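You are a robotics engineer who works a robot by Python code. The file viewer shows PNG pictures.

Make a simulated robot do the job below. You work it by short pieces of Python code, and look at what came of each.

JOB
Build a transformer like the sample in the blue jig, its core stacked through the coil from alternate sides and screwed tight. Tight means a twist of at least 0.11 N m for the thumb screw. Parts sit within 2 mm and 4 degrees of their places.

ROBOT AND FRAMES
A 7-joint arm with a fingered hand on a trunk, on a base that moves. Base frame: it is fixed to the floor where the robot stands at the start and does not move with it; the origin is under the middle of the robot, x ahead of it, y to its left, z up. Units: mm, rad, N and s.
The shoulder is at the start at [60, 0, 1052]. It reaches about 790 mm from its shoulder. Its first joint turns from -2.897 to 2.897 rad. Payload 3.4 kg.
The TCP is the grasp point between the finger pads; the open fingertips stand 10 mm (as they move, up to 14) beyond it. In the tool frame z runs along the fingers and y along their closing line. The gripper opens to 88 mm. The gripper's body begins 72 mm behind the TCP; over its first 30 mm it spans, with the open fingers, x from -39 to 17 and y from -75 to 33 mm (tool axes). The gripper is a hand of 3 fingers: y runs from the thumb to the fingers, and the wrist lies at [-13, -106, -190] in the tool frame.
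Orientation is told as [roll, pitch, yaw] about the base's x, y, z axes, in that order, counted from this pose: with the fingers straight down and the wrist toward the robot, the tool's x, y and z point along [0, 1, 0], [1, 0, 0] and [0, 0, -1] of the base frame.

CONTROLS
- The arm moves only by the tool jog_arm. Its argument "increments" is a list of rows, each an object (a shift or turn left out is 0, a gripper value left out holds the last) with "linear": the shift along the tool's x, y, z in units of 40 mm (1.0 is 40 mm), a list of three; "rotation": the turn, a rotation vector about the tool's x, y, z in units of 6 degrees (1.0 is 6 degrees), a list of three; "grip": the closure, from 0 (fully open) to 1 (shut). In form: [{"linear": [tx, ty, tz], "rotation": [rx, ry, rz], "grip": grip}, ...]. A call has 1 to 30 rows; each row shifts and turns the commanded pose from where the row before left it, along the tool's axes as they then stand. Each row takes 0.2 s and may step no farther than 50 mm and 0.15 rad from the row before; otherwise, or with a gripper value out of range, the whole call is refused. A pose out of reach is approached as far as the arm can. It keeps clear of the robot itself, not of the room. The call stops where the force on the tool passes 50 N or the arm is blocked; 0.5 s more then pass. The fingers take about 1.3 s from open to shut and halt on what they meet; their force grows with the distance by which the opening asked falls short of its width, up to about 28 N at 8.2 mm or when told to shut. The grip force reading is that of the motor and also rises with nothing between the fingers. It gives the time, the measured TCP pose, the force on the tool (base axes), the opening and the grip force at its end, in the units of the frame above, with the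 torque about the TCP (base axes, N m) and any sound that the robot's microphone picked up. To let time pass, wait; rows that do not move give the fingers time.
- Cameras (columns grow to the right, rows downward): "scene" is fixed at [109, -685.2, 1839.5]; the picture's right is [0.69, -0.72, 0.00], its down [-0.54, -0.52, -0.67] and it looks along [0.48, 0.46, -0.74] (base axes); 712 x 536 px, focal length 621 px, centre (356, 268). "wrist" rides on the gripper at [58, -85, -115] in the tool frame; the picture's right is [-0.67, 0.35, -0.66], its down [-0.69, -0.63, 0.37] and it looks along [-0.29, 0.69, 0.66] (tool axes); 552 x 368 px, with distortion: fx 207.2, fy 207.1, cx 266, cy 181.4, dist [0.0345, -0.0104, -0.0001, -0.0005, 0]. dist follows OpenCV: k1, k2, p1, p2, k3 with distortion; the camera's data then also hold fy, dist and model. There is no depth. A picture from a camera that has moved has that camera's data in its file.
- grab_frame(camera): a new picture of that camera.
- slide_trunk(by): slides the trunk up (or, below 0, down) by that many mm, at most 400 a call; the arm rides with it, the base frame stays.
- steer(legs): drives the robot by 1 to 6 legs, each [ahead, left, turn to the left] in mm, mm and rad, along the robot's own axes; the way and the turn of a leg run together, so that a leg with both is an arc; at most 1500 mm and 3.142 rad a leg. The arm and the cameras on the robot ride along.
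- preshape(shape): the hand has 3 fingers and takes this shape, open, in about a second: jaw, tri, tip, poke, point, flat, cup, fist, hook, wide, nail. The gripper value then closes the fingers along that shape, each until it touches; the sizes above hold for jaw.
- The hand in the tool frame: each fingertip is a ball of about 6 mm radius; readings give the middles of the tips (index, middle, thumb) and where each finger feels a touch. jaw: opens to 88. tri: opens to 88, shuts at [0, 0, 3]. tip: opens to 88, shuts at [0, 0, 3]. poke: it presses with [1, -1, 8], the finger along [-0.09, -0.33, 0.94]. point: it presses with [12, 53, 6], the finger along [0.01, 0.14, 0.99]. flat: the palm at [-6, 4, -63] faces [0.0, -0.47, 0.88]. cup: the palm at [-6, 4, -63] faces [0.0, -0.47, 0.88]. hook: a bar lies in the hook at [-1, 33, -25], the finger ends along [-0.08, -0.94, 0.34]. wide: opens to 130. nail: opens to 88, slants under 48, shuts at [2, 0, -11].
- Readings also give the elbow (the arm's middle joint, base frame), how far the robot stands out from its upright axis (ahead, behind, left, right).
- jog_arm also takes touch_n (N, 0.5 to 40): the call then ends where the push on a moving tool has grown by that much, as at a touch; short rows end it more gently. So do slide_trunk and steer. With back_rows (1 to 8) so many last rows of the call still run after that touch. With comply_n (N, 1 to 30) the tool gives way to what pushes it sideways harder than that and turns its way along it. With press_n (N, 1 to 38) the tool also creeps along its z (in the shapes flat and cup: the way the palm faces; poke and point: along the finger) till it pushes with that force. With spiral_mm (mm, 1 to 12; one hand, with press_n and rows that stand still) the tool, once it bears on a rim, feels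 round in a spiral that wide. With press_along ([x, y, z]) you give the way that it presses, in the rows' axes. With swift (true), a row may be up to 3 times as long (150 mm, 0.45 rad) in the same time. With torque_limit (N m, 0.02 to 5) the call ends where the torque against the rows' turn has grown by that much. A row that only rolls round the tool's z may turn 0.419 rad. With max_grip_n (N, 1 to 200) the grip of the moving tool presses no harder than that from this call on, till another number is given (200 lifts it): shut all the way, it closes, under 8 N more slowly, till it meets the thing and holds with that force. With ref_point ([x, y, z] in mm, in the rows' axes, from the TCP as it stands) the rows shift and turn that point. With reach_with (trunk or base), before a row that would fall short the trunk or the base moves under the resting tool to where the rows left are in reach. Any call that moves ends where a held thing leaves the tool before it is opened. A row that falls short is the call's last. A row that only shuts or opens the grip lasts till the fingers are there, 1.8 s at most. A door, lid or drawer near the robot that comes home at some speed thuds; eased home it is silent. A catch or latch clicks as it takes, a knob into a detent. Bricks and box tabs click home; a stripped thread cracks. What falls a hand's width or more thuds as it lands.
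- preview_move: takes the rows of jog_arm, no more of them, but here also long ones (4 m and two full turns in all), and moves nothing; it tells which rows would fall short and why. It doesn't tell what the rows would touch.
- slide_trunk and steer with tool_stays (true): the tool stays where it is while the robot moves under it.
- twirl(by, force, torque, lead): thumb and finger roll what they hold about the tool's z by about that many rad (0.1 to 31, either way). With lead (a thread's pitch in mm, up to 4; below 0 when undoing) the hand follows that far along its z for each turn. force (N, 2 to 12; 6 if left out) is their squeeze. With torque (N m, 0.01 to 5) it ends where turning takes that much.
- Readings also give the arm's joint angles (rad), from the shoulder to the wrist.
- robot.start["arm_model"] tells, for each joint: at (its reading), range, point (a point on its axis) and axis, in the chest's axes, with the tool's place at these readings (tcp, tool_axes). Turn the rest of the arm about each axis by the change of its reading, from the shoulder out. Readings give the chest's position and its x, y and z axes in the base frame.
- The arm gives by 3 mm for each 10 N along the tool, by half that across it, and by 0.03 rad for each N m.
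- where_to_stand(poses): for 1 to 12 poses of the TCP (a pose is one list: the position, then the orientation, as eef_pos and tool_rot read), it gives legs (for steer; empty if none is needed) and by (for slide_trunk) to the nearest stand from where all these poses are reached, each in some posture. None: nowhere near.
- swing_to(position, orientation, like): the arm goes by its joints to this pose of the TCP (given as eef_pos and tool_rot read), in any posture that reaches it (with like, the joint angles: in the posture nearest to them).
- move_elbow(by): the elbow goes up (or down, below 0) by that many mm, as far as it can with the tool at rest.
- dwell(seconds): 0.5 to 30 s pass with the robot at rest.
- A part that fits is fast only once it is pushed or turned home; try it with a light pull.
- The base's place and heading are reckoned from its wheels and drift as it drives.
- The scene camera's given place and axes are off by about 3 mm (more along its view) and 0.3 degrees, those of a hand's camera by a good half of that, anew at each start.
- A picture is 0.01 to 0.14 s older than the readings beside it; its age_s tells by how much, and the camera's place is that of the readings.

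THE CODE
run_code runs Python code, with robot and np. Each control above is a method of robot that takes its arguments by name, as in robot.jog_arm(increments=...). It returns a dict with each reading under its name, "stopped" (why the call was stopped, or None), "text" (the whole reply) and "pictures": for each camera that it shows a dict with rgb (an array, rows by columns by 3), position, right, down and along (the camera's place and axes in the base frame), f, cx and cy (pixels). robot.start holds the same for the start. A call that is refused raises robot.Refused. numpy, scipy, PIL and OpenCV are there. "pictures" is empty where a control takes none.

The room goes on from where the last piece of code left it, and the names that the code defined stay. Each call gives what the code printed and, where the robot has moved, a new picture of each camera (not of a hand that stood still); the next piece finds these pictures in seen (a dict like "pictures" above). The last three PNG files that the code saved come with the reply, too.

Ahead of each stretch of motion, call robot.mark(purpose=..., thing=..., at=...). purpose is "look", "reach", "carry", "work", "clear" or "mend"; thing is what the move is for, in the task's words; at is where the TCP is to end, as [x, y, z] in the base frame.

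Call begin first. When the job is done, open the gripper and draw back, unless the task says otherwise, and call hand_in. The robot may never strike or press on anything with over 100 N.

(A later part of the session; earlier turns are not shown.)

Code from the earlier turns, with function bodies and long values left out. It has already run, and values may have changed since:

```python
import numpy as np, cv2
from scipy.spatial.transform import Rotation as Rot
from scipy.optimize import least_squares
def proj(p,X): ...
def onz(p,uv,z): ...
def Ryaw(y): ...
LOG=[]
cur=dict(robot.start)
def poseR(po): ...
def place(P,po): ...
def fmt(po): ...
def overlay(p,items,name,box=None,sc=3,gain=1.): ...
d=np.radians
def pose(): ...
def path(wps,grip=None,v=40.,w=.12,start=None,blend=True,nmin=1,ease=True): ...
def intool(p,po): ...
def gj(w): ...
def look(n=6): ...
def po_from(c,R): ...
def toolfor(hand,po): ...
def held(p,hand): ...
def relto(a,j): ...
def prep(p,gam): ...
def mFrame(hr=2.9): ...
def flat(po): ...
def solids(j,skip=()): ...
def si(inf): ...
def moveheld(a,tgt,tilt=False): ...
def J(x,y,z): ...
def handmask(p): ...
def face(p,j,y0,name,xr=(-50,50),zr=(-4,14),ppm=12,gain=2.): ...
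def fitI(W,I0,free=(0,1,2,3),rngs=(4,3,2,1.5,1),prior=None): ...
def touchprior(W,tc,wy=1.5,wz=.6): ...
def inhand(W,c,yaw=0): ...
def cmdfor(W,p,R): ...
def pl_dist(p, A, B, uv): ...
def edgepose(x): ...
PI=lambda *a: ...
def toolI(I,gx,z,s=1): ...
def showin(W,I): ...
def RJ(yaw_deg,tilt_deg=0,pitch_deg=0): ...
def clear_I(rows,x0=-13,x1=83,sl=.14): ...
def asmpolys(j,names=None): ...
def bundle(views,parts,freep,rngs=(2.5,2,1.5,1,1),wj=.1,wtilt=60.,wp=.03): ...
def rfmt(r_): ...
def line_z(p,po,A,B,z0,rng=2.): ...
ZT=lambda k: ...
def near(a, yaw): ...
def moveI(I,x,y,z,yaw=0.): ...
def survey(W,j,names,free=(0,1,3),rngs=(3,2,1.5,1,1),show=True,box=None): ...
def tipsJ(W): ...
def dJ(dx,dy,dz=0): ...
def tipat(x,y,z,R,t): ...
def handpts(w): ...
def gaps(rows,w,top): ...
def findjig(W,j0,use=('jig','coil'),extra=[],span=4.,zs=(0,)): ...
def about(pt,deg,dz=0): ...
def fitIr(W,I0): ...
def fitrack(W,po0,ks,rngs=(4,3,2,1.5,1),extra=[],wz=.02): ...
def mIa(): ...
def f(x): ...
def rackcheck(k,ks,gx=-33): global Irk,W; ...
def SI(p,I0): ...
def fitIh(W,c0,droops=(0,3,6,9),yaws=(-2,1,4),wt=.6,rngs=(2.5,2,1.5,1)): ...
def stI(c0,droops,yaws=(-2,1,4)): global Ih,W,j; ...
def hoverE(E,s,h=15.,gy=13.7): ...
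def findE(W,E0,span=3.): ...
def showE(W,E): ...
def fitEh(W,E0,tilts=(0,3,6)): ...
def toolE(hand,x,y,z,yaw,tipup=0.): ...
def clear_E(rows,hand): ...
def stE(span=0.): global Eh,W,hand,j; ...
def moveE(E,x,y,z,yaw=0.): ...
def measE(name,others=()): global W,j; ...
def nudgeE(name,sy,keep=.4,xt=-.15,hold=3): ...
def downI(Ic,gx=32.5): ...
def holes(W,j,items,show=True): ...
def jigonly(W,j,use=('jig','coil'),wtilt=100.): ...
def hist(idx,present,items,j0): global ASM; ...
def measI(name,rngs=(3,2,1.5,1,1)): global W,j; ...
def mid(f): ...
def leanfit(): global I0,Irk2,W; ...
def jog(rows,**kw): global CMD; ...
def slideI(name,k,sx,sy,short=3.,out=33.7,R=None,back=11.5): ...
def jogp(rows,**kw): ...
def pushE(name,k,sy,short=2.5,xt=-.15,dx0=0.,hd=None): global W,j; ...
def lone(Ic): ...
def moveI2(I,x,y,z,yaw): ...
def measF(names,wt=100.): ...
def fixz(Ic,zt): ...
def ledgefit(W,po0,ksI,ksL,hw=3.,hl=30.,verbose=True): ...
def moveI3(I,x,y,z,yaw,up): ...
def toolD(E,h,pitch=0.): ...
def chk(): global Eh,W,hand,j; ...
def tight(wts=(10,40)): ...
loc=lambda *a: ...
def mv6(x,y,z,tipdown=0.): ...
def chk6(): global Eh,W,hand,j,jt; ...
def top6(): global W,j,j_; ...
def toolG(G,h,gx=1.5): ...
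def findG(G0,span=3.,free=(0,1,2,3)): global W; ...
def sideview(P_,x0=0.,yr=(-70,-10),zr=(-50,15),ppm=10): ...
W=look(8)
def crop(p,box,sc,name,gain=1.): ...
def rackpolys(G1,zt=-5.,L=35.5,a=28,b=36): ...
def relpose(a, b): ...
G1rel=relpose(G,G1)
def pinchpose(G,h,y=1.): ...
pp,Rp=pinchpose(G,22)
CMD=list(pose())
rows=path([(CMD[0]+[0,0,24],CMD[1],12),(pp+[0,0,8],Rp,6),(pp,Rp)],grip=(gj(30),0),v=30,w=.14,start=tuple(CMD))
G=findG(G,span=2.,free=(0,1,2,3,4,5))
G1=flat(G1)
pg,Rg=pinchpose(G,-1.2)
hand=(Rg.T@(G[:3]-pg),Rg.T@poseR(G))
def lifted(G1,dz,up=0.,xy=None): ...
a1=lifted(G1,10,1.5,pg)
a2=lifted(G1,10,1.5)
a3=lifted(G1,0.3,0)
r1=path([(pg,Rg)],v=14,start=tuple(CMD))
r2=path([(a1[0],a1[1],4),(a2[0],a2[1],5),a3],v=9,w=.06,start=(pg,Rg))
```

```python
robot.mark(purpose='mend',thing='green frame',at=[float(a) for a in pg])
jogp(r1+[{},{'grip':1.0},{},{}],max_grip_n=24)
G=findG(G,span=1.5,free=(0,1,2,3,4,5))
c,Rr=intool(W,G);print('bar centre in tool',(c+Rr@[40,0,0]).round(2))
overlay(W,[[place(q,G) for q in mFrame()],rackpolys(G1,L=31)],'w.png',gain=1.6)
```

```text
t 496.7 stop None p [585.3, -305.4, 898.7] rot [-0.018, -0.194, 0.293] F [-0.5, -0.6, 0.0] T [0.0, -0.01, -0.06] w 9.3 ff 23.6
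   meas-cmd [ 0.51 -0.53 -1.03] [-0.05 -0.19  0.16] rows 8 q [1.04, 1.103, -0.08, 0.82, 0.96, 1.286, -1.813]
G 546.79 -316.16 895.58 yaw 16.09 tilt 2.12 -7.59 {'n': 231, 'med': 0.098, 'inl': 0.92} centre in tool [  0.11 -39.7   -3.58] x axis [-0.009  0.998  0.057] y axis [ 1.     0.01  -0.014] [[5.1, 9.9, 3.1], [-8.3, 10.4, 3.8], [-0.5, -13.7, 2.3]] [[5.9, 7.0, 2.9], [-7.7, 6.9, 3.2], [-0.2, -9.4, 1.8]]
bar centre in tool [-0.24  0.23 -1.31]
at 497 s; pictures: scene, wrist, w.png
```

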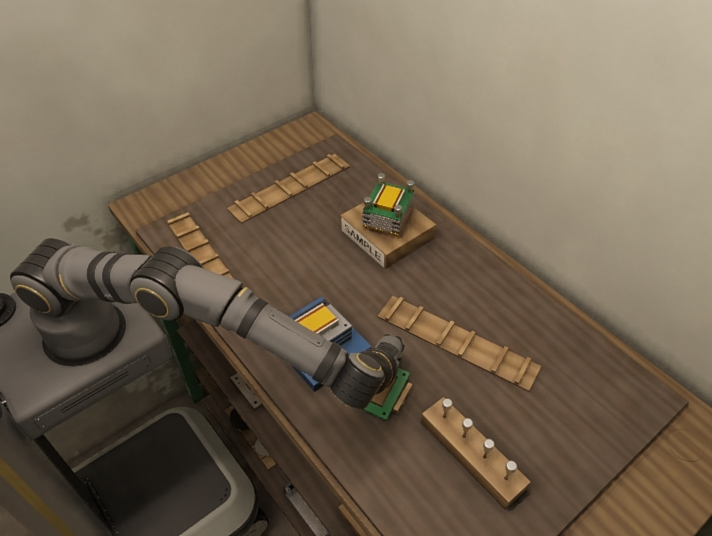

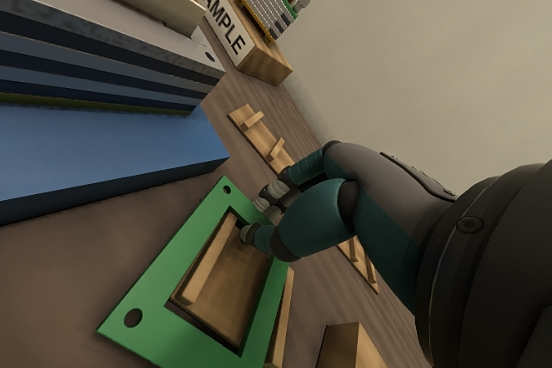

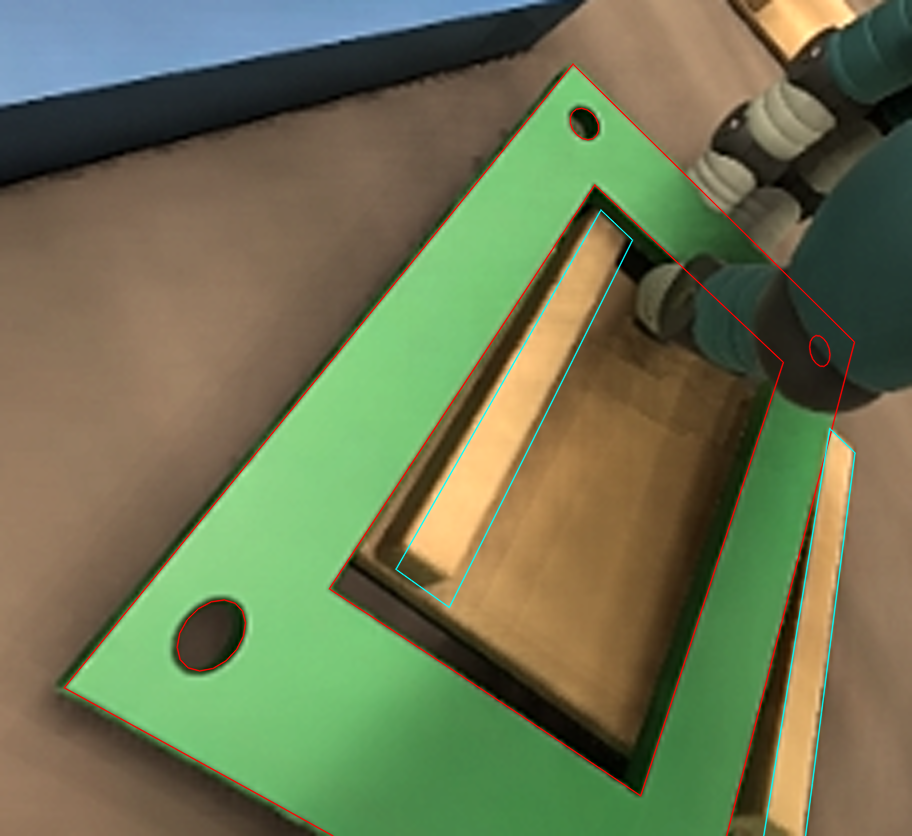

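```python
robot.mark(purpose='mend',thing='green frame',at=[float(a) for a in a2[0]])
jogp(path([(a1[0],a1[1],3),a2],v=8,w=.06,start=tuple(CMD))+[{}])
G=findG(held(look(1),(c,Rr)),span=1.5,free=(0,1,2,3,4,5))
c,Rr=intool(W,G);print('bar centre in tool',(c+Rr@[40,0,0]).round(2),relto(G,G1))
overlay(W,[[place(q,G) for q in mFrame()],rackpolys(G1,L=31)],'w.png',gain=1.6)
```

```text
t 498.7 stop None p [591.8, -320.5, 908.0] rot [0.0, -0.017, 0.267] F [-0.5, 0.3, -1.3] T [0.07, -0.09, -0.01] w 7.9 ff 24.4
   meas-cmd [-0.36 -0.88 -0.05] [-0.01  0.03 -0.1 ] rows 8 q [0.977, 1.257, -0.175, 0.442, 0.836, 1.395, -1.541]
G 552.16 -331.12 914.77 yaw 12.37 tilt 2.62 9.78 {'n': 137, 'med': 0.283, 'inl': 0.67} centre in tool [ -0.58 -41.51  -7.41] x axis [-0.047  0.984  0.173] y axis [ 0.995  0.061 -0.079] [[12.5, 7.4, 2.3], [-9.8, 10.8, 3.3], [-1.9, -14.5, 2.1]] [[12.0, 4.6, 1.6], [-9.3, 8.1, 3.6], [-0.8, -10.1, 2.3]]
bar centre in tool [-2.45 -2.15 -0.51] dx -1.62 dy 0.54 dz 15.52 dyaw -3.02 tilt 2.62 9.78
at 499 s; pictures: scene, wrist, w.png
```

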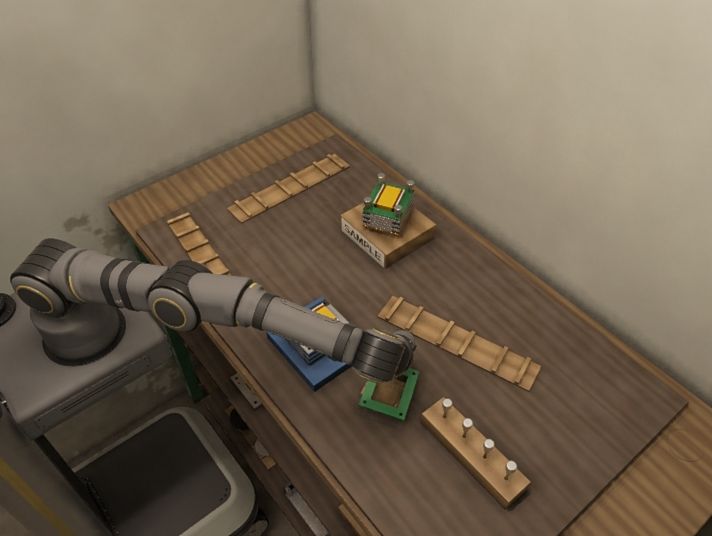

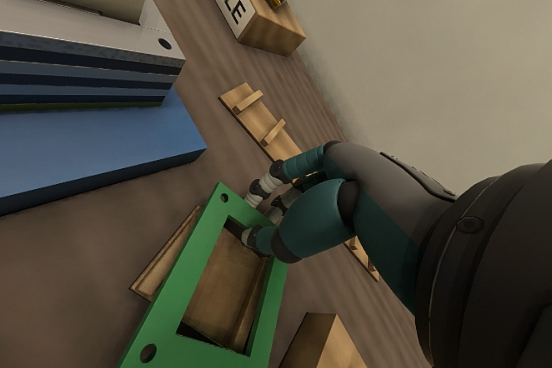

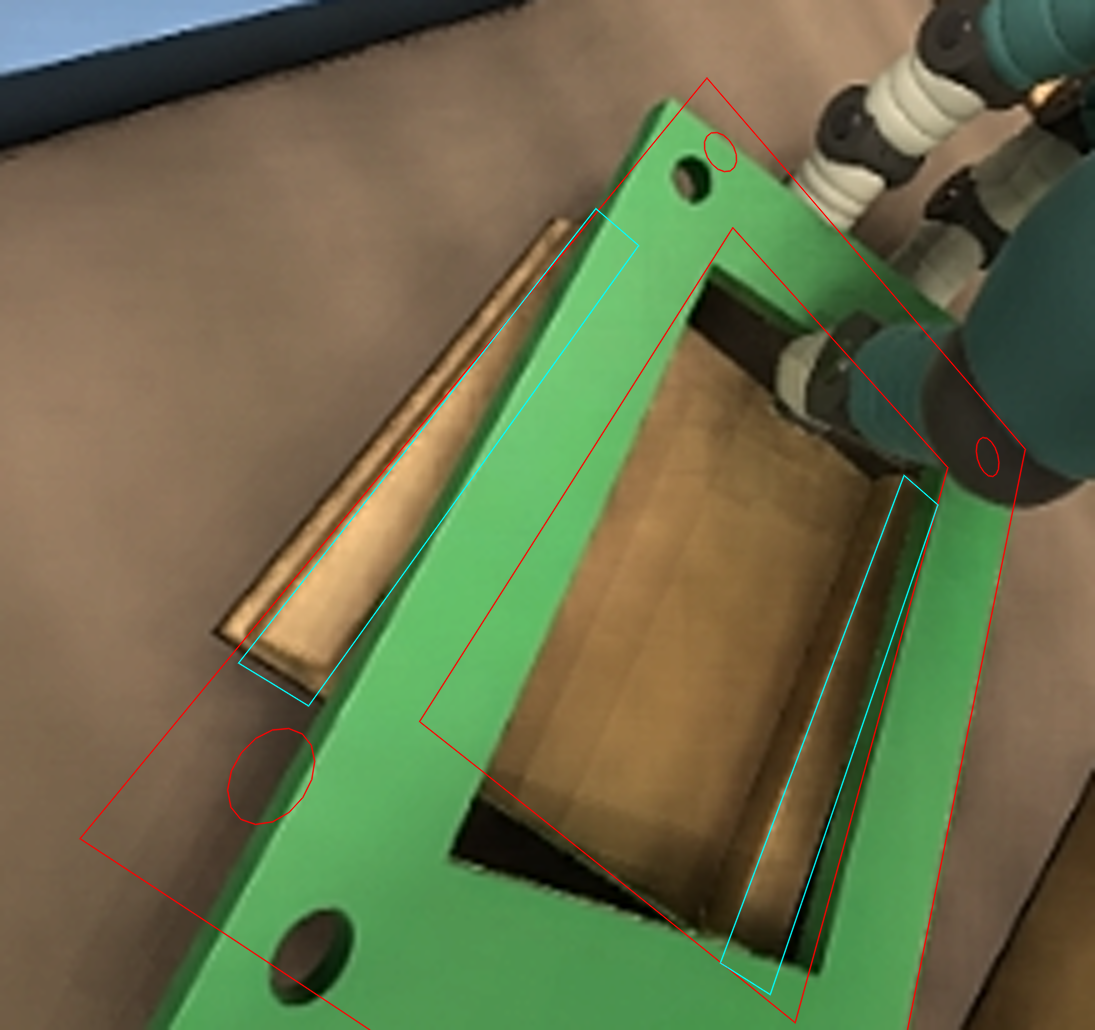

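```python
px=np.array([(218.5,183),(224.5,198),(228,215.5),(177,332),(148,353),(250,355)],float)
Pm=np.array([(48,40),(40,32),(32,24.5),(-32,24.5),(-40,32),(-32,-24.5)],float)
r=least_squares(lambda q:(proj(W,place(Pm,q))-px).ravel(),[553,-335,908,.4,0,0]);print(fmt(r.x),r.fun.round(1))
G=findG(r.x,span=1.,free=(0,1,2,3,4,5))
c,Rr=intool(W,G);print('bar centre in tool',(c+Rr@[40,0,0]).round(2),relto(G,G1))
overlay(W,[[place(q,G) for q in mFrame()],rackpolys(G1,L=31)],'w.png',gain=1.6)
print(place([(48,40,-5),(48,-40,-5),(-48,40,-5),(-48,-40,-5)],G).round(1))
```

```text
555.40 -338.58 904.88 yaw 25.57 tilt 5.53 -2.97 [ 0.7 -0.7 -0.8  0.6 -0.2 -0.7 -1.7  1.5  1.8 -1.1  0.   0.4]
G 555.02 -337.91 905.92 yaw 25.02 tilt 5.60 -2.09 {'n': 213, 'med': 0.101, 'inl': 0.9} centre in tool [ -7.89 -40.68   1.46] x axis [ 0.169  0.984 -0.058] y axis [ 0.982 -0.173 -0.075] [[12.5, 7.4, 2.3], [-9.8, 10.8, 3.3], [-1.9, -14.5, 2.1]] [[12.0, 4.6, 1.6], [-9.3, 8.1, 3.6], [-0.8, -10.1, 2.3]]
bar centre in tool [-1.15 -1.32 -0.86] dx -0.67 dy -6.78 dz 6.67 dyaw 9.63 tilt 5.60 -2.09
[[ 581.6 -281.1  907.4]
 [ 615.6 -353.3  901.6]
 [ 494.8 -321.6  900.3]
 [ 528.8 -393.7  894.5]]
at 499 s; pictures: w.png
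```

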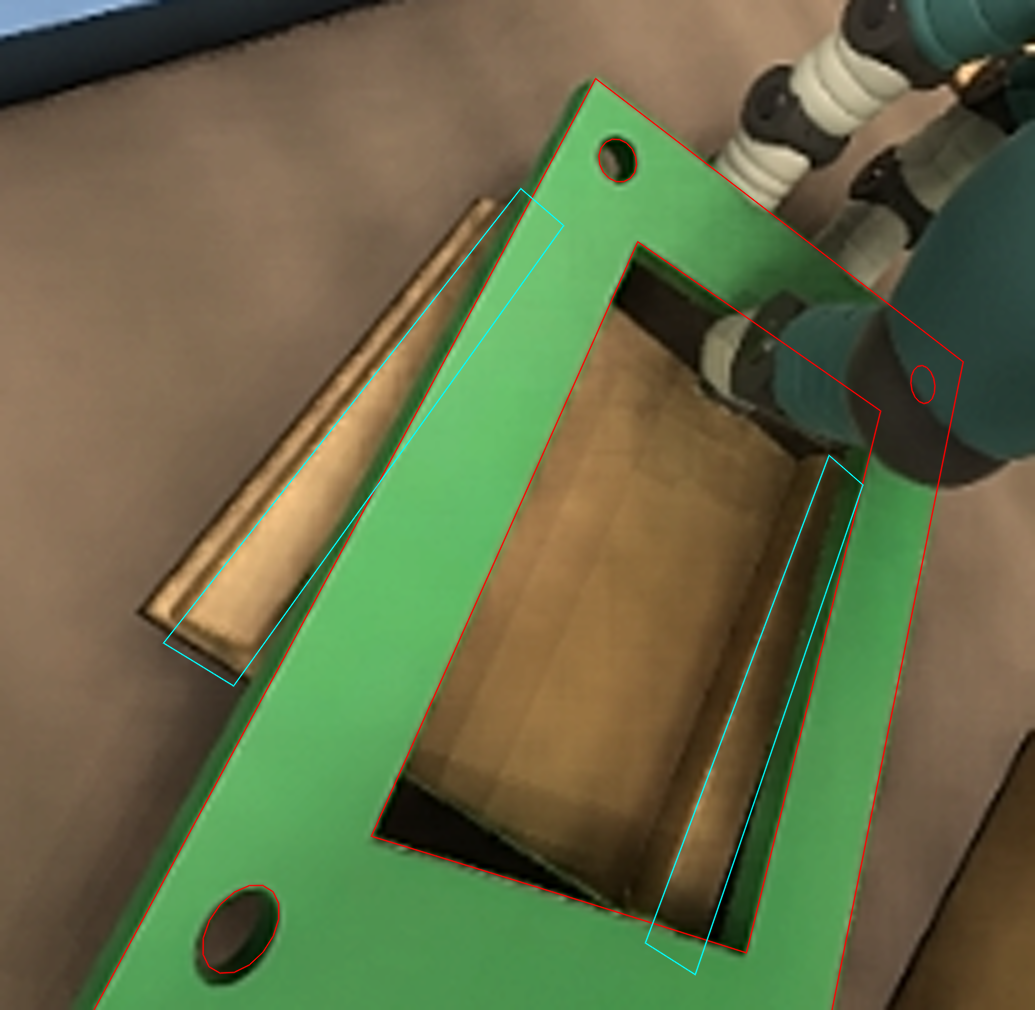

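```python
t1=G1.copy();t1[2]+=5;t2=G1.copy();t2[2]+=.3
b1=moveheld(G,t1,True);b2=moveheld(G,t2,True)
robot.mark(purpose='mend',thing='green frame',at=[float(a) for a in b2[0]])
jogp(path([(b1[0],b1[1],2),b2],v=5,w=.07,start=tuple(CMD))+[{}])
G=findG(held(look(1),(c,Rr)),span=1.5,free=(0,1,2,3,4,5))
c,Rr=intool(W,G);print('bar centre in tool',(c+Rr@[40,0,0]).round(2),relto(G,G1))
overlay(W,[[place(q,G) for q in mFrame()],rackpolys(G1,L=31)],'w.png',gain=1.6)
```

```text
t 500.6 stop None p [594.0, -320.4, 899.4] rot [-0.085, 0.047, 0.097] F [0.8, -0.7, -0.9] T [-0.02, 0.04, -0.02] w 1.6 ff 23.9
   meas-cmd [ 0.4  -1.    0.86] [-0.04  0.19 -0.04] rows 7 q [0.853, 1.012, -0.269, 0.913, 0.878, 1.079, -1.588]
G 557.96 -332.02 894.16 yaw 14.93 tilt -3.33 -2.21 {'n': 80, 'med': 0.213, 'inl': 0.89} centre in tool [ -8.56 -36.46   6.81] x axis [ 0.156  0.984 -0.081] y axis [ 0.988 -0.157 -0.011] [[4.8, 4.0, 2.4], [-9.7, -3.9, -1.2], [9.1, 2.2, -2.0]] [[6.5, 14.2, -22.9], None, [5.8, -2.7, -19.1]]
bar centre in tool [-2.33  2.92  3.56] dx 3.73 dy -1.88 dz -5.09 dyaw -0.47 tilt -3.33 -2.21
at 501 s; pictures: scene, wrist, w.png
```

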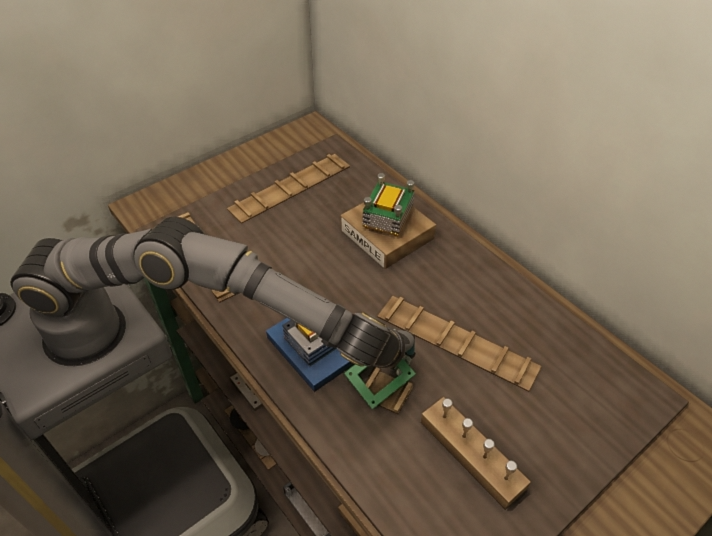

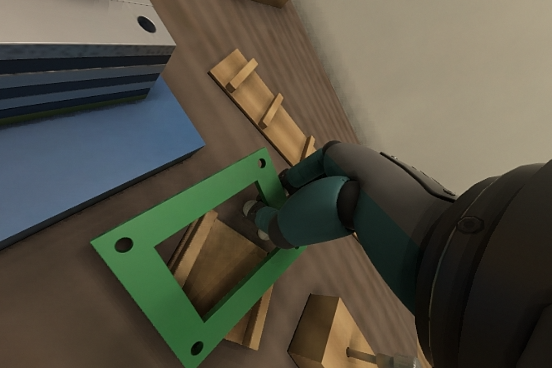

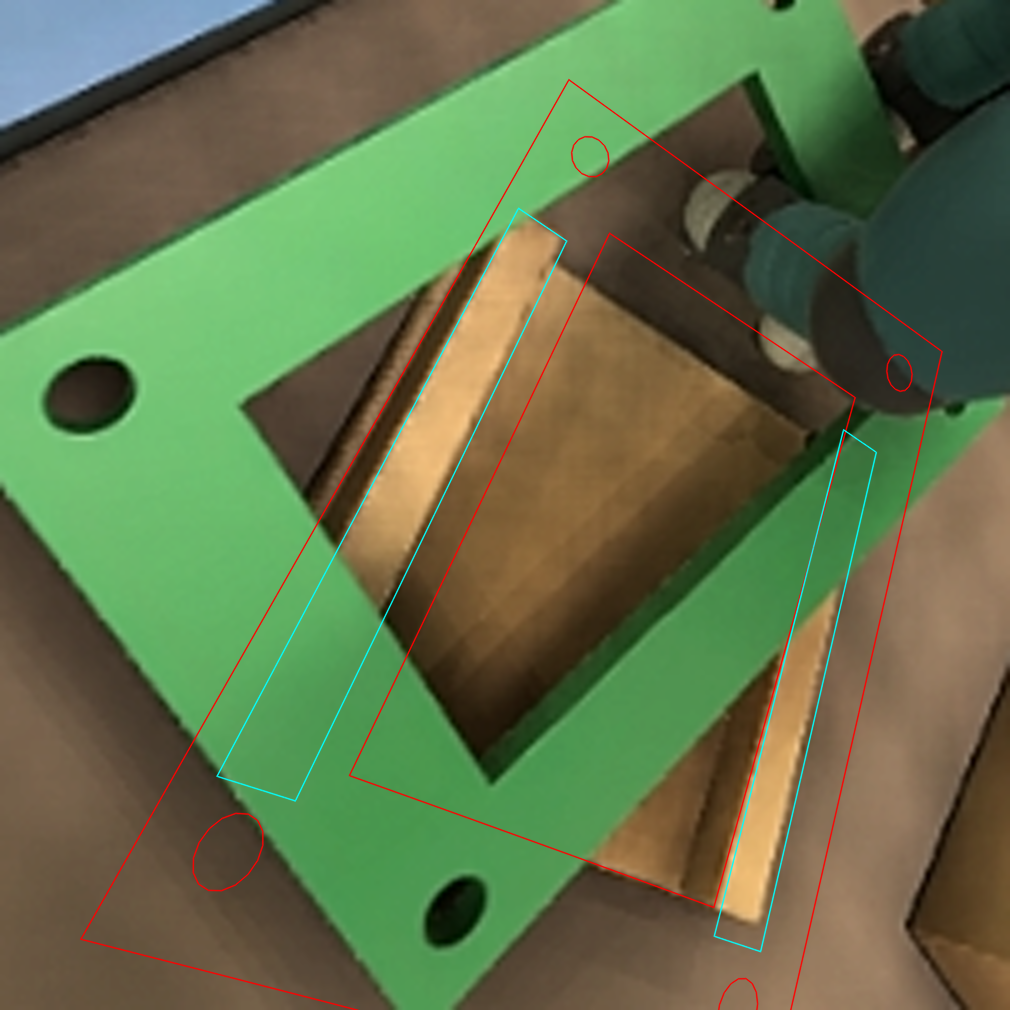

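```python
def fitpx(px,Pm,q0):
    r=least_squares(lambda q:(proj(W,place(np.array(Pm,float),q))-np.array(px,float)).ravel(),q0);print(fmt(r.x),r.fun.round(1));return r.x
q=fitpx([(91,241),(124,245),(155,247),(205,322),(197,348),(258,180),(262,163),(264,148)],[(-48,40),(-40,32),(-32,24.5),(-32,-24.5),(-40,-32),(32,24.5),(40,32),(48,40)],[553,-325,910,0,0,0])
G=findG(q,span=1.,free=(0,1,2,3,4,5))
c,Rr=intool(W,G);print('bar centre in tool',(c+Rr@[40,0,0]).round(2),relto(G,G1))
overlay(W,[[place(q,G) for q in mFrame()],rackpolys(G1,L=31)],'w.png',gain=1.6)
print(place([(48,40,-5),(48,-40,-5),(-48,40,-5),(-48,-40,-5)],G).round(1))
SS=[robot.grab_frame(camera='scene')['pictures']['scene'] for _ in range(8)];S=dict(SS[0]);S['rgb']=np.mean([s['rgb'] for s in SS],0)
crop(S,(325,335,435,425),11,'s.png',1.4)
```

```text
560.73 -309.34 911.06 yaw -10.62 tilt 6.66 -16.13 [-0.2  0.5  1.3 -0.4 -0.8 -0.5 -0.5  1.1  0.5 -0.5 -1.1  0.  -0.7  0.6
  1.3 -0.9]
G 560.45 -308.94 911.41 yaw -10.55 tilt 6.79 -16.42 {'n': 262, 'med': 0.116, 'inl': 0.92} centre in tool [ 12.61 -32.53 -12.51] x axis [-0.298  0.914 -0.275] y axis [ 0.939  0.229 -0.255] [[4.8, 4.0, 2.4], [-9.7, -3.9, -1.2], [9.1, 2.2, -2.0]] [[6.5, 14.2, -22.9], None, [5.8, -2.7, -19.1]]
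bar centre in tool [  0.71   4.04 -23.52] dx 12.26 dy 19.72 dz 12.16 dyaw -25.95 tilt 6.79 -16.42
[[ 613.1 -278.   925.5]
 [ 601.7 -356.1  912.5]
 [ 522.  -260.6  900.8]
 [ 510.6 -338.7  887.8]]
at 501 s; pictures: w.png, s.png
```

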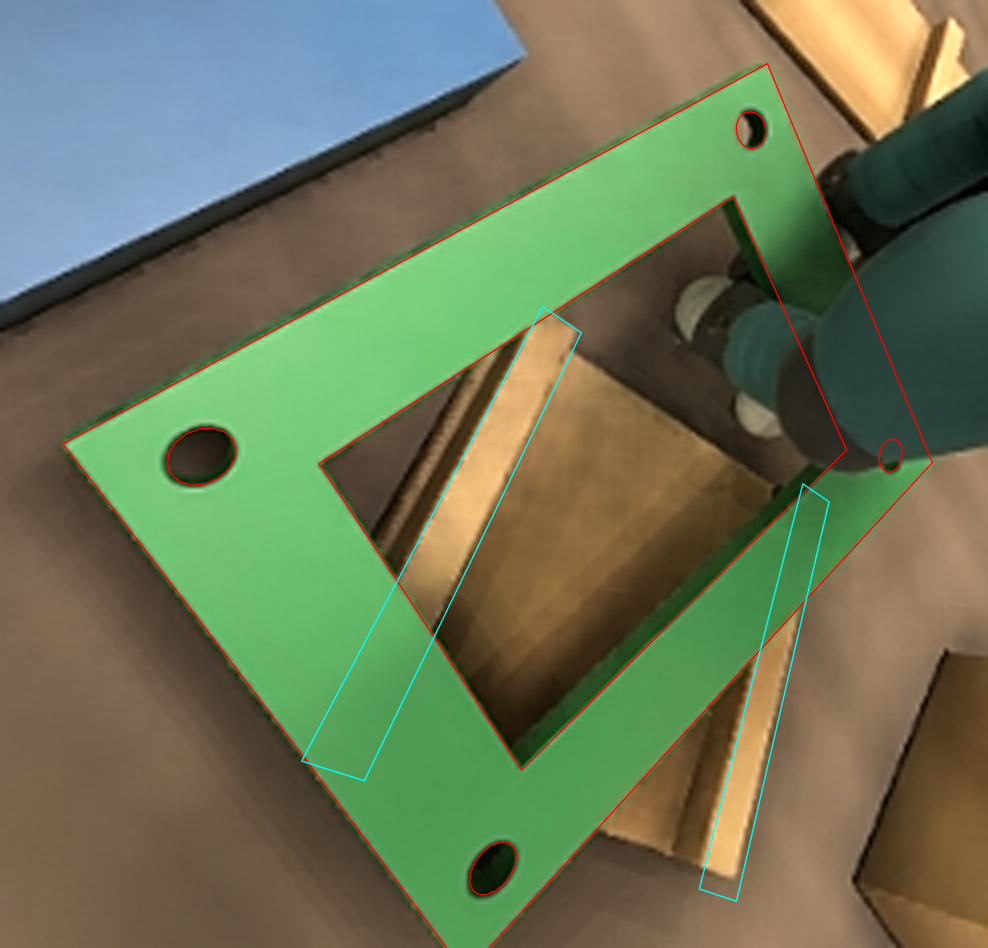

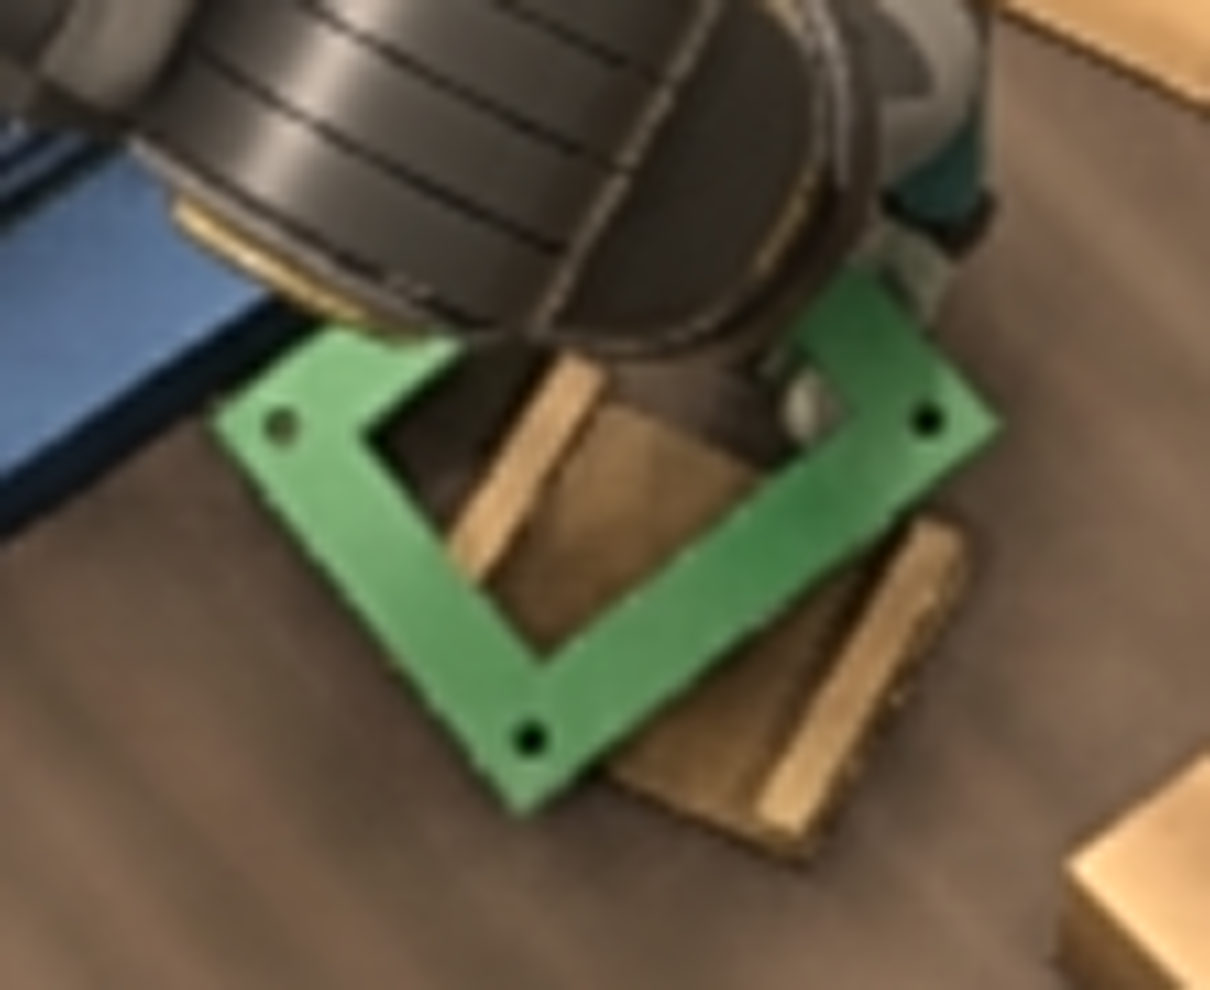

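```python
hk=place([[40,0,-2.5]],G)[0];p_,R_=pose();hk_t=R_.T@(hk-p_)
fx=np.array([np.cos(G[3]),np.sin(G[3]),0]);fy=np.array([-fx[1],fx[0],0])
Rn=Ryaw(d(0.))
hk2=hk+2.5*fx-6*fy
pn=hk2-Rn@hk_t;pn[2]=896.5
print(hk,hk_t,pn,((pn-G1[:3])@poseR(G1)).round(1))
rows=path([(pn,Rn)],v=3,w=.035,start=tuple(CMD))
op=[{'grip':gj(w)} for w in(4,8,12,16,20,24,28,32)]
robot.mark(purpose='mend',thing='green frame',at=[float(a) for a in pn])
jogp(rows+[{}])
W=look(8);prep(W,1.)
G=findG(G+[2,-3,-1,d(-4),0,0],span=2.,free=(0,1,2,3,4,5))
c,Rr=intool(W,G);print('bar centre in tool',(c+Rr@[40,0,0]).round(2),relto(G,G1))
overlay(W,[[place(q,G) for q in mFrame()],rackpolys(G1,L=31)],'w.png',gain=1.6)
def ledgesin(G): 
    for q in rackpolys(G1,L=31): print(((q-G[:3])@poseR(G)).round(1).tolist())
ledgesin(G)
```

```text
[ 599.11762703 -315.91689296  919.32087023] [  2.2406643    4.58570929 -20.4225395 ] [ 595.89057577 -324.51397516  896.5       ] [42.3 -4.7 -2.8]
t 502.2 stop None p [595.6, -325.2, 895.6] rot [0.004, 0.001, -0.001] F [-0.8, 0.4, -1.2] T [-0.02, 0.01, -0.01] w 1.3 ff 23.7
   meas-cmd [-0.29 -0.69 -0.9 ] [ 0.23  0.06 -0.06] rows 7 q [0.89, 1.072, -0.258, 0.829, 0.915, 1.112, -1.47]
G 561.87 -313.62 912.01 yaw -15.64 tilt 9.33 -15.93 {'n': 253, 'med': 0.146, 'inl': 0.92} centre in tool [ 10.94 -34.05 -15.42] x axis [-0.265  0.938 -0.225] y axis [ 0.951  0.216 -0.221] [[4.6, 2.6, 2.0], [-8.1, -4.8, -1.6], [10.0, 1.6, -2.0]] [[6.2, 13.0, -22.8], None, [5.6, -3.1, -17.7]]
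bar centre in tool [  0.35   3.46 -24.41] dx 12.39 dy 14.83 dz 12.76 dyaw -31.03 tilt 9.33 -15.93
[[-46.8, -12.7, -4.8], [4.9, 15.9, -23.6], [0.9, 22.8, -24.3], [-50.8, -5.8, -5.4]]
[[-18.5, -60.8, -0.0], [33.2, -32.2, -18.9], [37.3, -39.1, -18.2], [-14.4, -67.6, 0.6]]
at 502 s; pictures: scene, wrist, w.png
```

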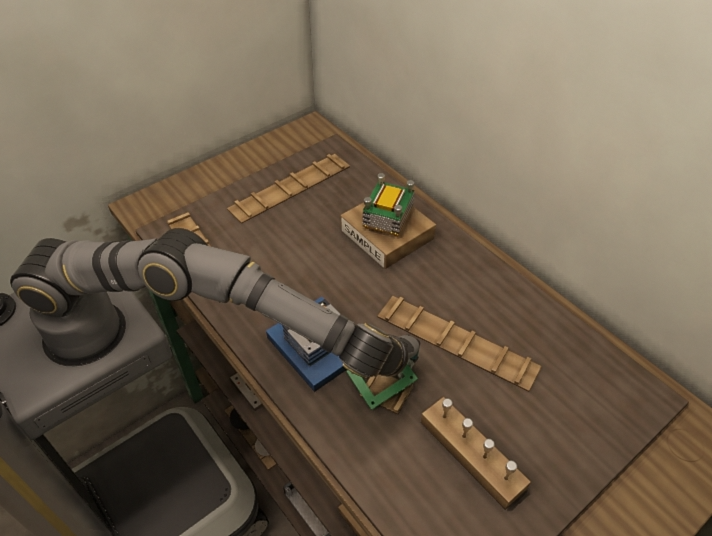

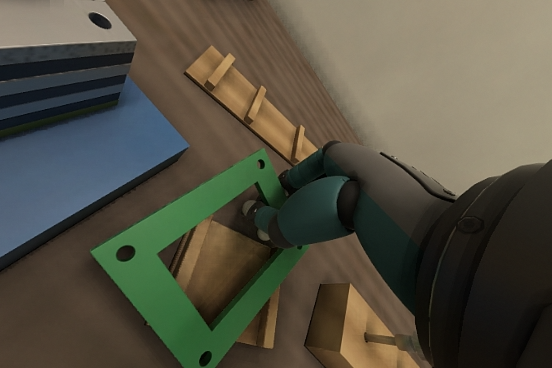

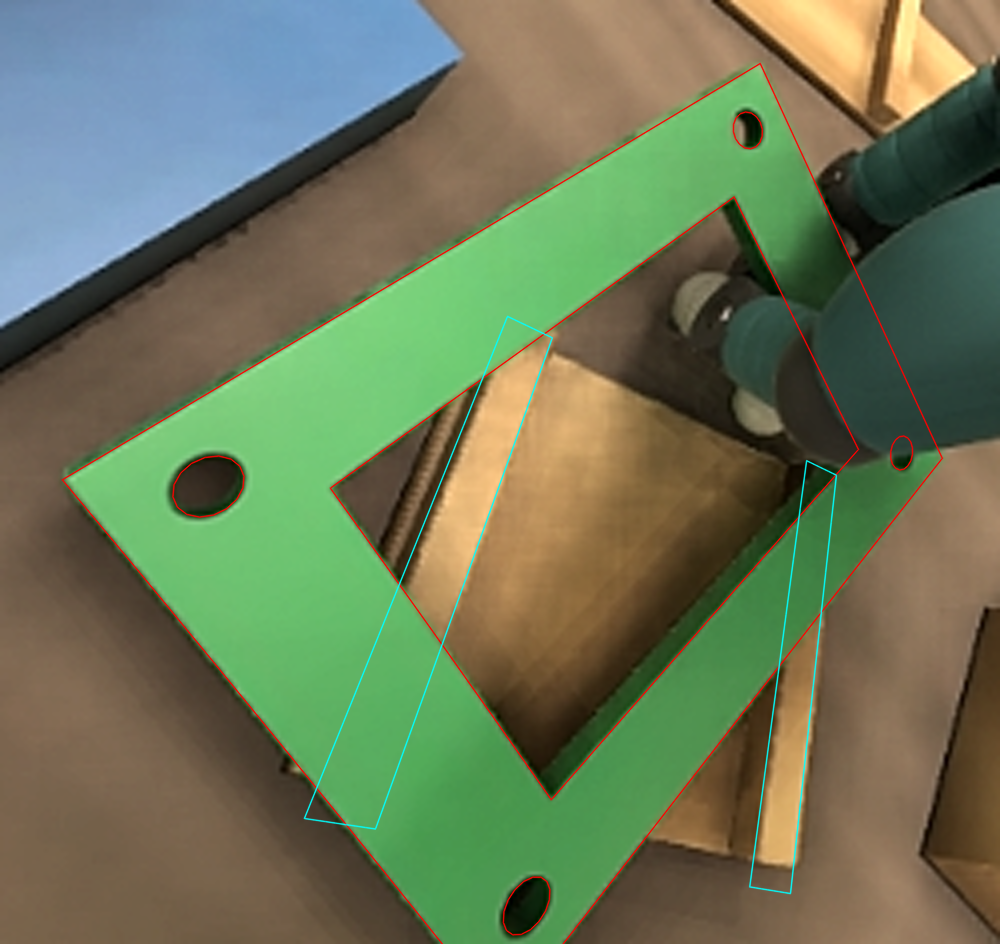

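```python
jog(op+[{},{}])
W=look(8);prep(W,1.)
crop(W,(60,110,340,368),4,'w.png',1.6);print(cur['fingertips'],cur.get('touch'),cur.get('sound'))
```

```text
t 505.7 stop None p [595.9, -324.8, 895.7] rot [0.004, 0.001, -0.001] F [-0.6, -0.7, 0.5] T [0.01, 0.03, -0.03] w 32.0 ff 0.0
   meas-cmd [ 0.01 -0.29 -0.8 ] [ 0.23  0.06 -0.06] rows 10 q [0.888, 1.07, -0.258, 0.831, 0.915, 1.112, -1.47]
[[5.3, 21.0, 4.2], [-9.6, 22.4, 4.1], [-0.1, -23.9, 1.9]] [None, None, [2.7, -27.2, 10.4]] None
at 506 s; pictures: scene, wrist, w.png
```

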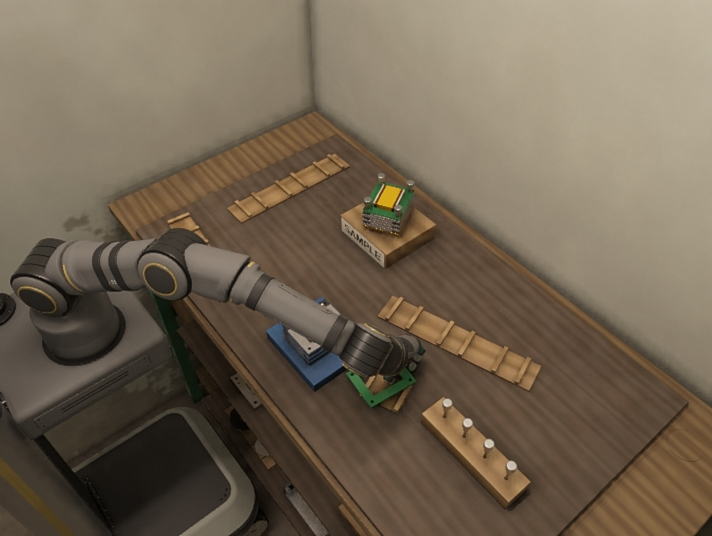

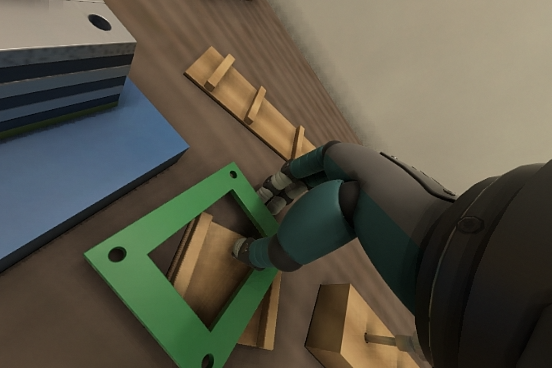

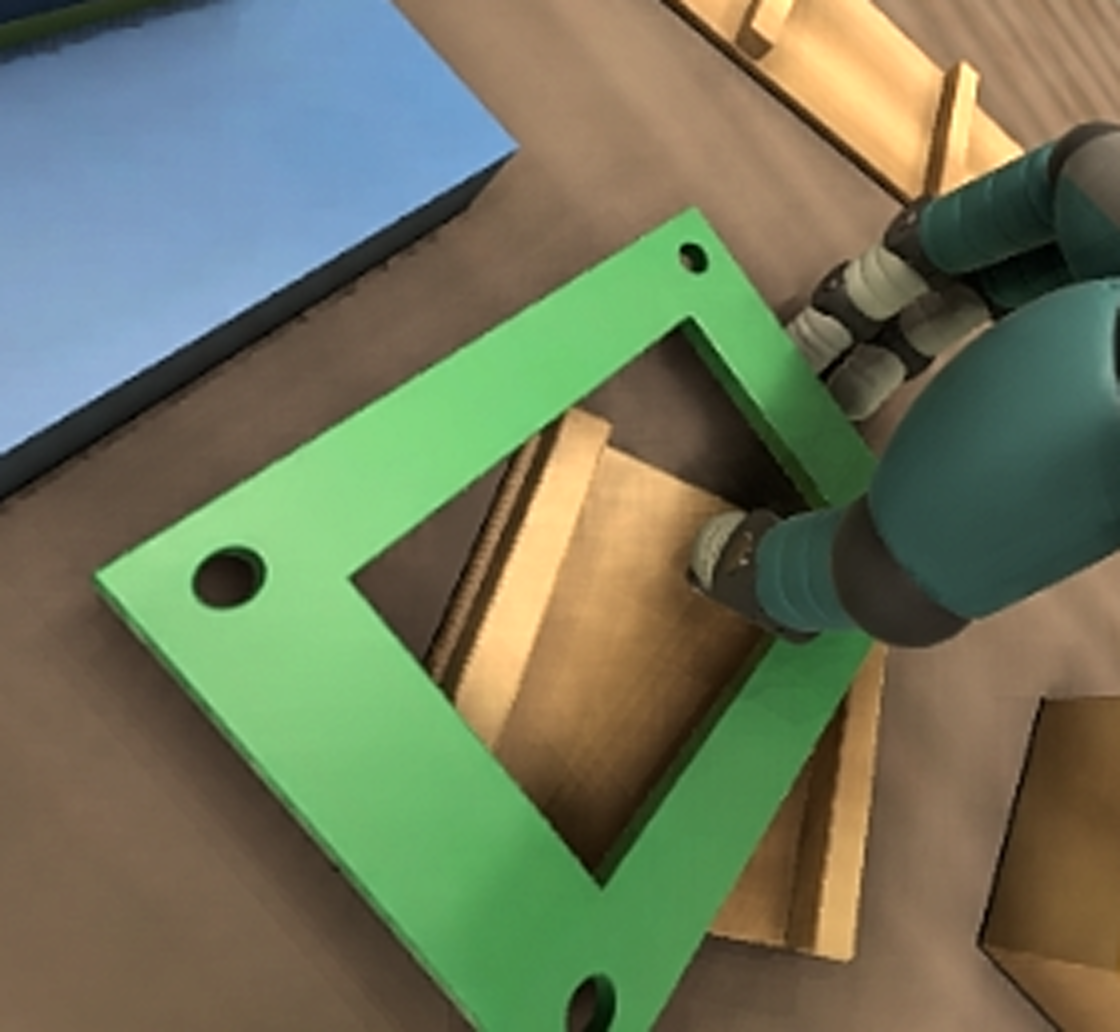

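```python
cv=lambda a:[(60+(x+.5)/4-.5,110+(y+.5)/4-.5) for x,y in a]
q=fitpx(cv([(97,575),(228,577),(351,576),(602,887),(692,316),(693,257),(695,207)]),[(-48,40),(-40,32),(-32,24.5),(-32,-24.5),(32,24.5),(40,32),(48,40)],[558,-312,899,-.2,0,0])
G=findG(q,span=1.,free=(0,1,2,3,4,5))
zt=G[2]-5
L=np.array([np.ravel(onz(W,np.array([u]),zt)) for u in cv([(572,408),(613,424),(817,958),(853,960)])])
print(((L-G1[:3])@poseR(G1)).round(1),relto(G,G1));ledgesin(G)
overlay(W,[[place(q,G) for q in mFrame()],rackpolys(G1,L=31)],'w.png',gain=1.6)
```

```text
563.18 -311.54 899.32 yaw -13.59 tilt -1.15 -0.47 [-0.3 -0.3  1.2  0.1 -1.   0.3  0.1  0.1 -0.2 -0.6  0.2  0.6 -0.1 -0.2]
G 562.98 -311.39 899.55 yaw -13.52 tilt -0.07 -0.02 {'n': 255, 'med': 0.113, 'inl': 0.96} centre in tool [ 13.11 -32.93  -2.96] x axis [-0.233  0.972 -0.003] y axis [0.972 0.233 0.005] [[5.3, 21.0, 4.2], [-9.6, 22.4, 4.1], [-0.1, -23.9, 1.9]] [None, None, [2.7, -27.2, 10.4]]
[[ 30.9  34.5  -4.7]
 [ 31.4  27.4  -4.7]
 [-29.  -29.5  -4.7]
 [-28.5 -36.6  -4.7]] dx 14.04 dy 16.68 dz 0.30 dyaw -28.91 tilt -0.07 -0.02
[[-44.9, -11.9, -5.3], [9.4, 18.1, -5.3], [5.5, 25.1, -5.3], [-48.8, -4.9, -5.3]]
[[-17.8, -60.9, -5.4], [36.4, -30.9, -5.4], [40.3, -37.9, -5.4], [-14.0, -67.9, -5.4]]
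at 506 s; pictures: w.png
```

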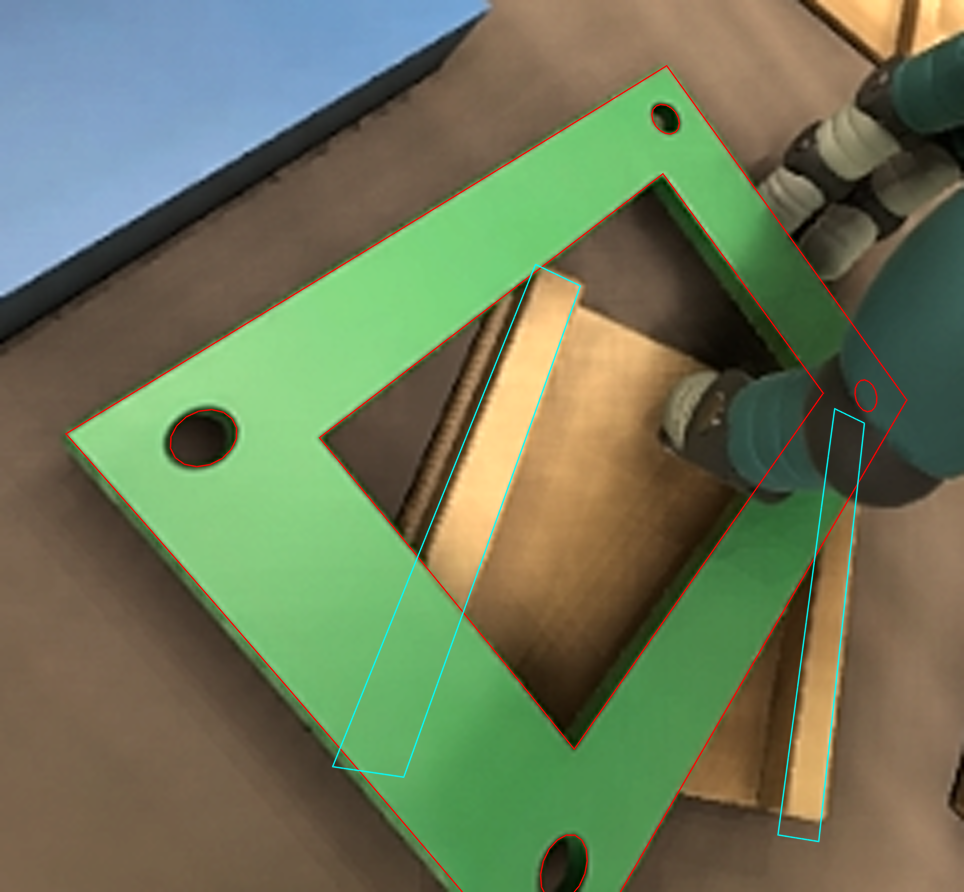

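```python
G1=np.r_[place([[1,-1,0]],G1)[0],G1[3],0,0];G1[2]=G[2]
print(W['tp'],pose()[0],CMD[0])
for i,r in enumerate(LOG):
    if 5<r['gripper_width']<20 and r['finger_force']>4 and i>60:
        print(i,r['time_s'],'w',r['gripper_width'],'ff',r['finger_force'],r['fingertips'],r.get('touch') and [a and a[2] for a in r['touch']])
```

```text
[ 595.89057577 -324.51397516  896.5       ] [ 595.9 -324.8  895.7] [ 595.89057577 -324.51397516  896.5       ]
72 153.2 w 14.0 ff 12.5 [[3.4, 11.0, 3.6], [-7.6, 11.3, 2.8], [-0.2, -12.2, 2.6]] [3.2, 2.8, 2.1]
73 154.1 w 12.2 ff 17.4 [[5.3, 10.8, 3.4], [-7.6, 11.3, 2.8], [-0.2, -12.2, 2.6]] [3.4, 3.0, 2.1]
74 155.7 w 11.2 ff 20.4 [[6.0, 9.3, 3.2], [-7.6, 11.3, 2.8], [-0.2, -12.2, 2.6]] [3.0, 3.0, 2.3]
75 158.8 w 11.7 ff 19.3 [[5.1, 11.1, 2.8], [-9.8, 11.2, 3.6], [1.3, -12.1, 2.1]] [3.2, 3.0, 1.4]
76 160.2 w 9.4 ff 14.8 [[6.2, 9.7, 2.2], [-9.3, 10.0, 2.7], [0.0, -13.2, 1.5]] [3.5, 2.6, 3.4]
77 161.7 w 9.6 ff 15.2 [[5.4, 10.5, 3.1], [-9.3, 10.0, 2.7], [0.0, -13.2, 1.5]] [3.0, 3.3, 3.6]
107 207.9 w 5.9 ff 4.4 [[5.4, 4.3, 2.4], [-8.5, 6.3, 1.9], [-1.8, -0.1, -1.1]] None
111 214.9 w 12.7 ff 17.0 [[5.7, 11.9, 3.7], [-8.7, 13.2, 2.9], [1.0, -10.3, 1.0]] [3.7, 2.4, 1.7]
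112 218.2 w 12.6 ff 12.6 [[5.8, 11.0, 2.6], [-8.5, 11.8, 2.9], [0.0, -11.9, 2.4]] [3.4, 2.5, 1.8]
113 219.5 w 12.7 ff 12.8 [[3.9, 11.1, 3.4], [-9.4, 11.7, 3.1], [0.0, -11.9, 2.4]] [3.1, 3.3, 2.3]
132 262.0 w 13.0 ff 22.8 [[9.9, 10.8, 2.5], [-9.5, 15.2, 3.1], [-1.5, -10.2, 1.2]] [2.2, 3.5, 0.9]
133 263.2 w 13.9 ff 20.7 [[3.9, 13.2, 2.7], [-8.3, 12.1, 1.8], [2.4, -9.3, 0.8]] [2.7, 1.8, 2.4]
134 263.7 w 14.0 ff 21.0 [[3.9, 13.2, 2.7], [-8.7, 12.6, 2.2], [1.7, -10.0, 0.6]] [2.8, 1.4, 1.3]
135 266.8 w 14.4 ff 22.1 [[5.1, 13.2, 2.7], [-8.8, 14.5, 2.5], [-0.7, -9.1, 0.9]] [2.4, 1.6, 1.3]
136 268.5 w 14.3 ff 21.4 [[5.1, 13.2, 2.7], [-10.0, 13.3, 2.6], [0.1, -8.7, 0.9]] [3.5, 1.7, 0.9]
159 314.0 w 12.9 ff 16.9 [[4.6, 12.2, 3.8], [-8.9, 12.4, 3.2], [0.4, -9.7, 1.2]] [2.7, 2.4, 1.2]
160 315.2 w 14.1 ff 17.8 [[4.8, 11.3, 3.1], [-8.9, 12.4, 3.2], [-1.2, -10.6, 1.9]] [3.4, 2.2, 2.2]
161 318.5 w 14.1 ff 18.3 [[4.4, 12.2, 3.2], [-9.2, 13.0, 2.4], [0.0, -11.2, 1.2]] [2.1, 1.8, 1.8]
162 320.5 w 13.6 ff 16.6 [[4.4, 12.2, 3.2], [-9.1, 12.8, 3.0], [1.5, -10.6, 2.0]] [3.2, 1.6, 1.5]
163 322.0 w 13.1 ff 14.4 [[4.4, 12.2, 3.2], [-9.1, 12.8, 3.0], [0.8, -12.2, 2.3]] [3.0, 3.3, 2.8]
187 371.7 w 13.9 ff 19.9 [[8.2, 11.1, 3.2], [-8.1, 13.4, 3.4], [-0.2, -10.4, 1.1]] [2.4, 2.4, 0.1]
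188 373.4 w 14.0 ff 17.8 [[6.3, 12.0, 2.9], [-9.8, 13.2, 2.0], [0.9, -10.9, 0.4]] [3.4, 1.8, 2.3]
189 376.9 w 14.0 ff 16.3 [[4.3, 10.2, 3.2], [-8.5, 14.2, 2.5], [-1.4, -11.1, 0.8]] [2.8, 3.1, 2.7]
190 378.5 w 14.2 ff 17.9 [[4.7, 11.5, 2.9], [-8.4, 12.9, 3.2], [0.0, -10.5, 2.2]] [3.4, 3.4, 1.8]
191 379.5 w 14.2 ff 18.1 [[4.7, 11.5, 2.9], [-8.4, 12.9, 3.2], [0.0, -10.5, 2.2]] [2.8, 2.8, 1.7]
210 416.9 w 12.7 ff 15.2 [[6.6, 11.4, 3.3], [-8.8, 12.3, 2.6], [-0.4, -11.3, 1.6]] [2.6, 3.4, 0.7]
211 418.6 w 11.9 ff 11.1 [[5.5, 11.1, 2.8], [-8.3, 11.4, 2.4], [0.1, -12.6, 2.3]] [3.4, 3.0, 1.5]
212 422.0 w 12.7 ff 11.9 [[5.5, 11.1, 2.8], [-8.9, 12.2, 3.4], [0.5, -12.0, 2.7]] [3.3, 3.7, 2.7]
213 423.5 w 12.7 ff 11.6 [[3.9, 11.7, 3.2], [-9.2, 11.2, 3.3], [0.5, -12.0, 2.7]] [3.2, 2.9, 3.6]
248 496.7 w 9.3 ff 23.6 [[5.1, 9.9, 3.1], [-8.3, 10.4, 3.8], [-0.5, -13.7, 2.3]] [2.9, 3.2, 1.8]
249 498.7 w 7.9 ff 24.4 [[12.5, 7.4, 2.3], [-9.8, 10.8, 3.3], [-1.9, -14.5, 2.1]] [1.6, 3.6, 2.3]
at 506 s; pictures: none, as the robot has not moved
```

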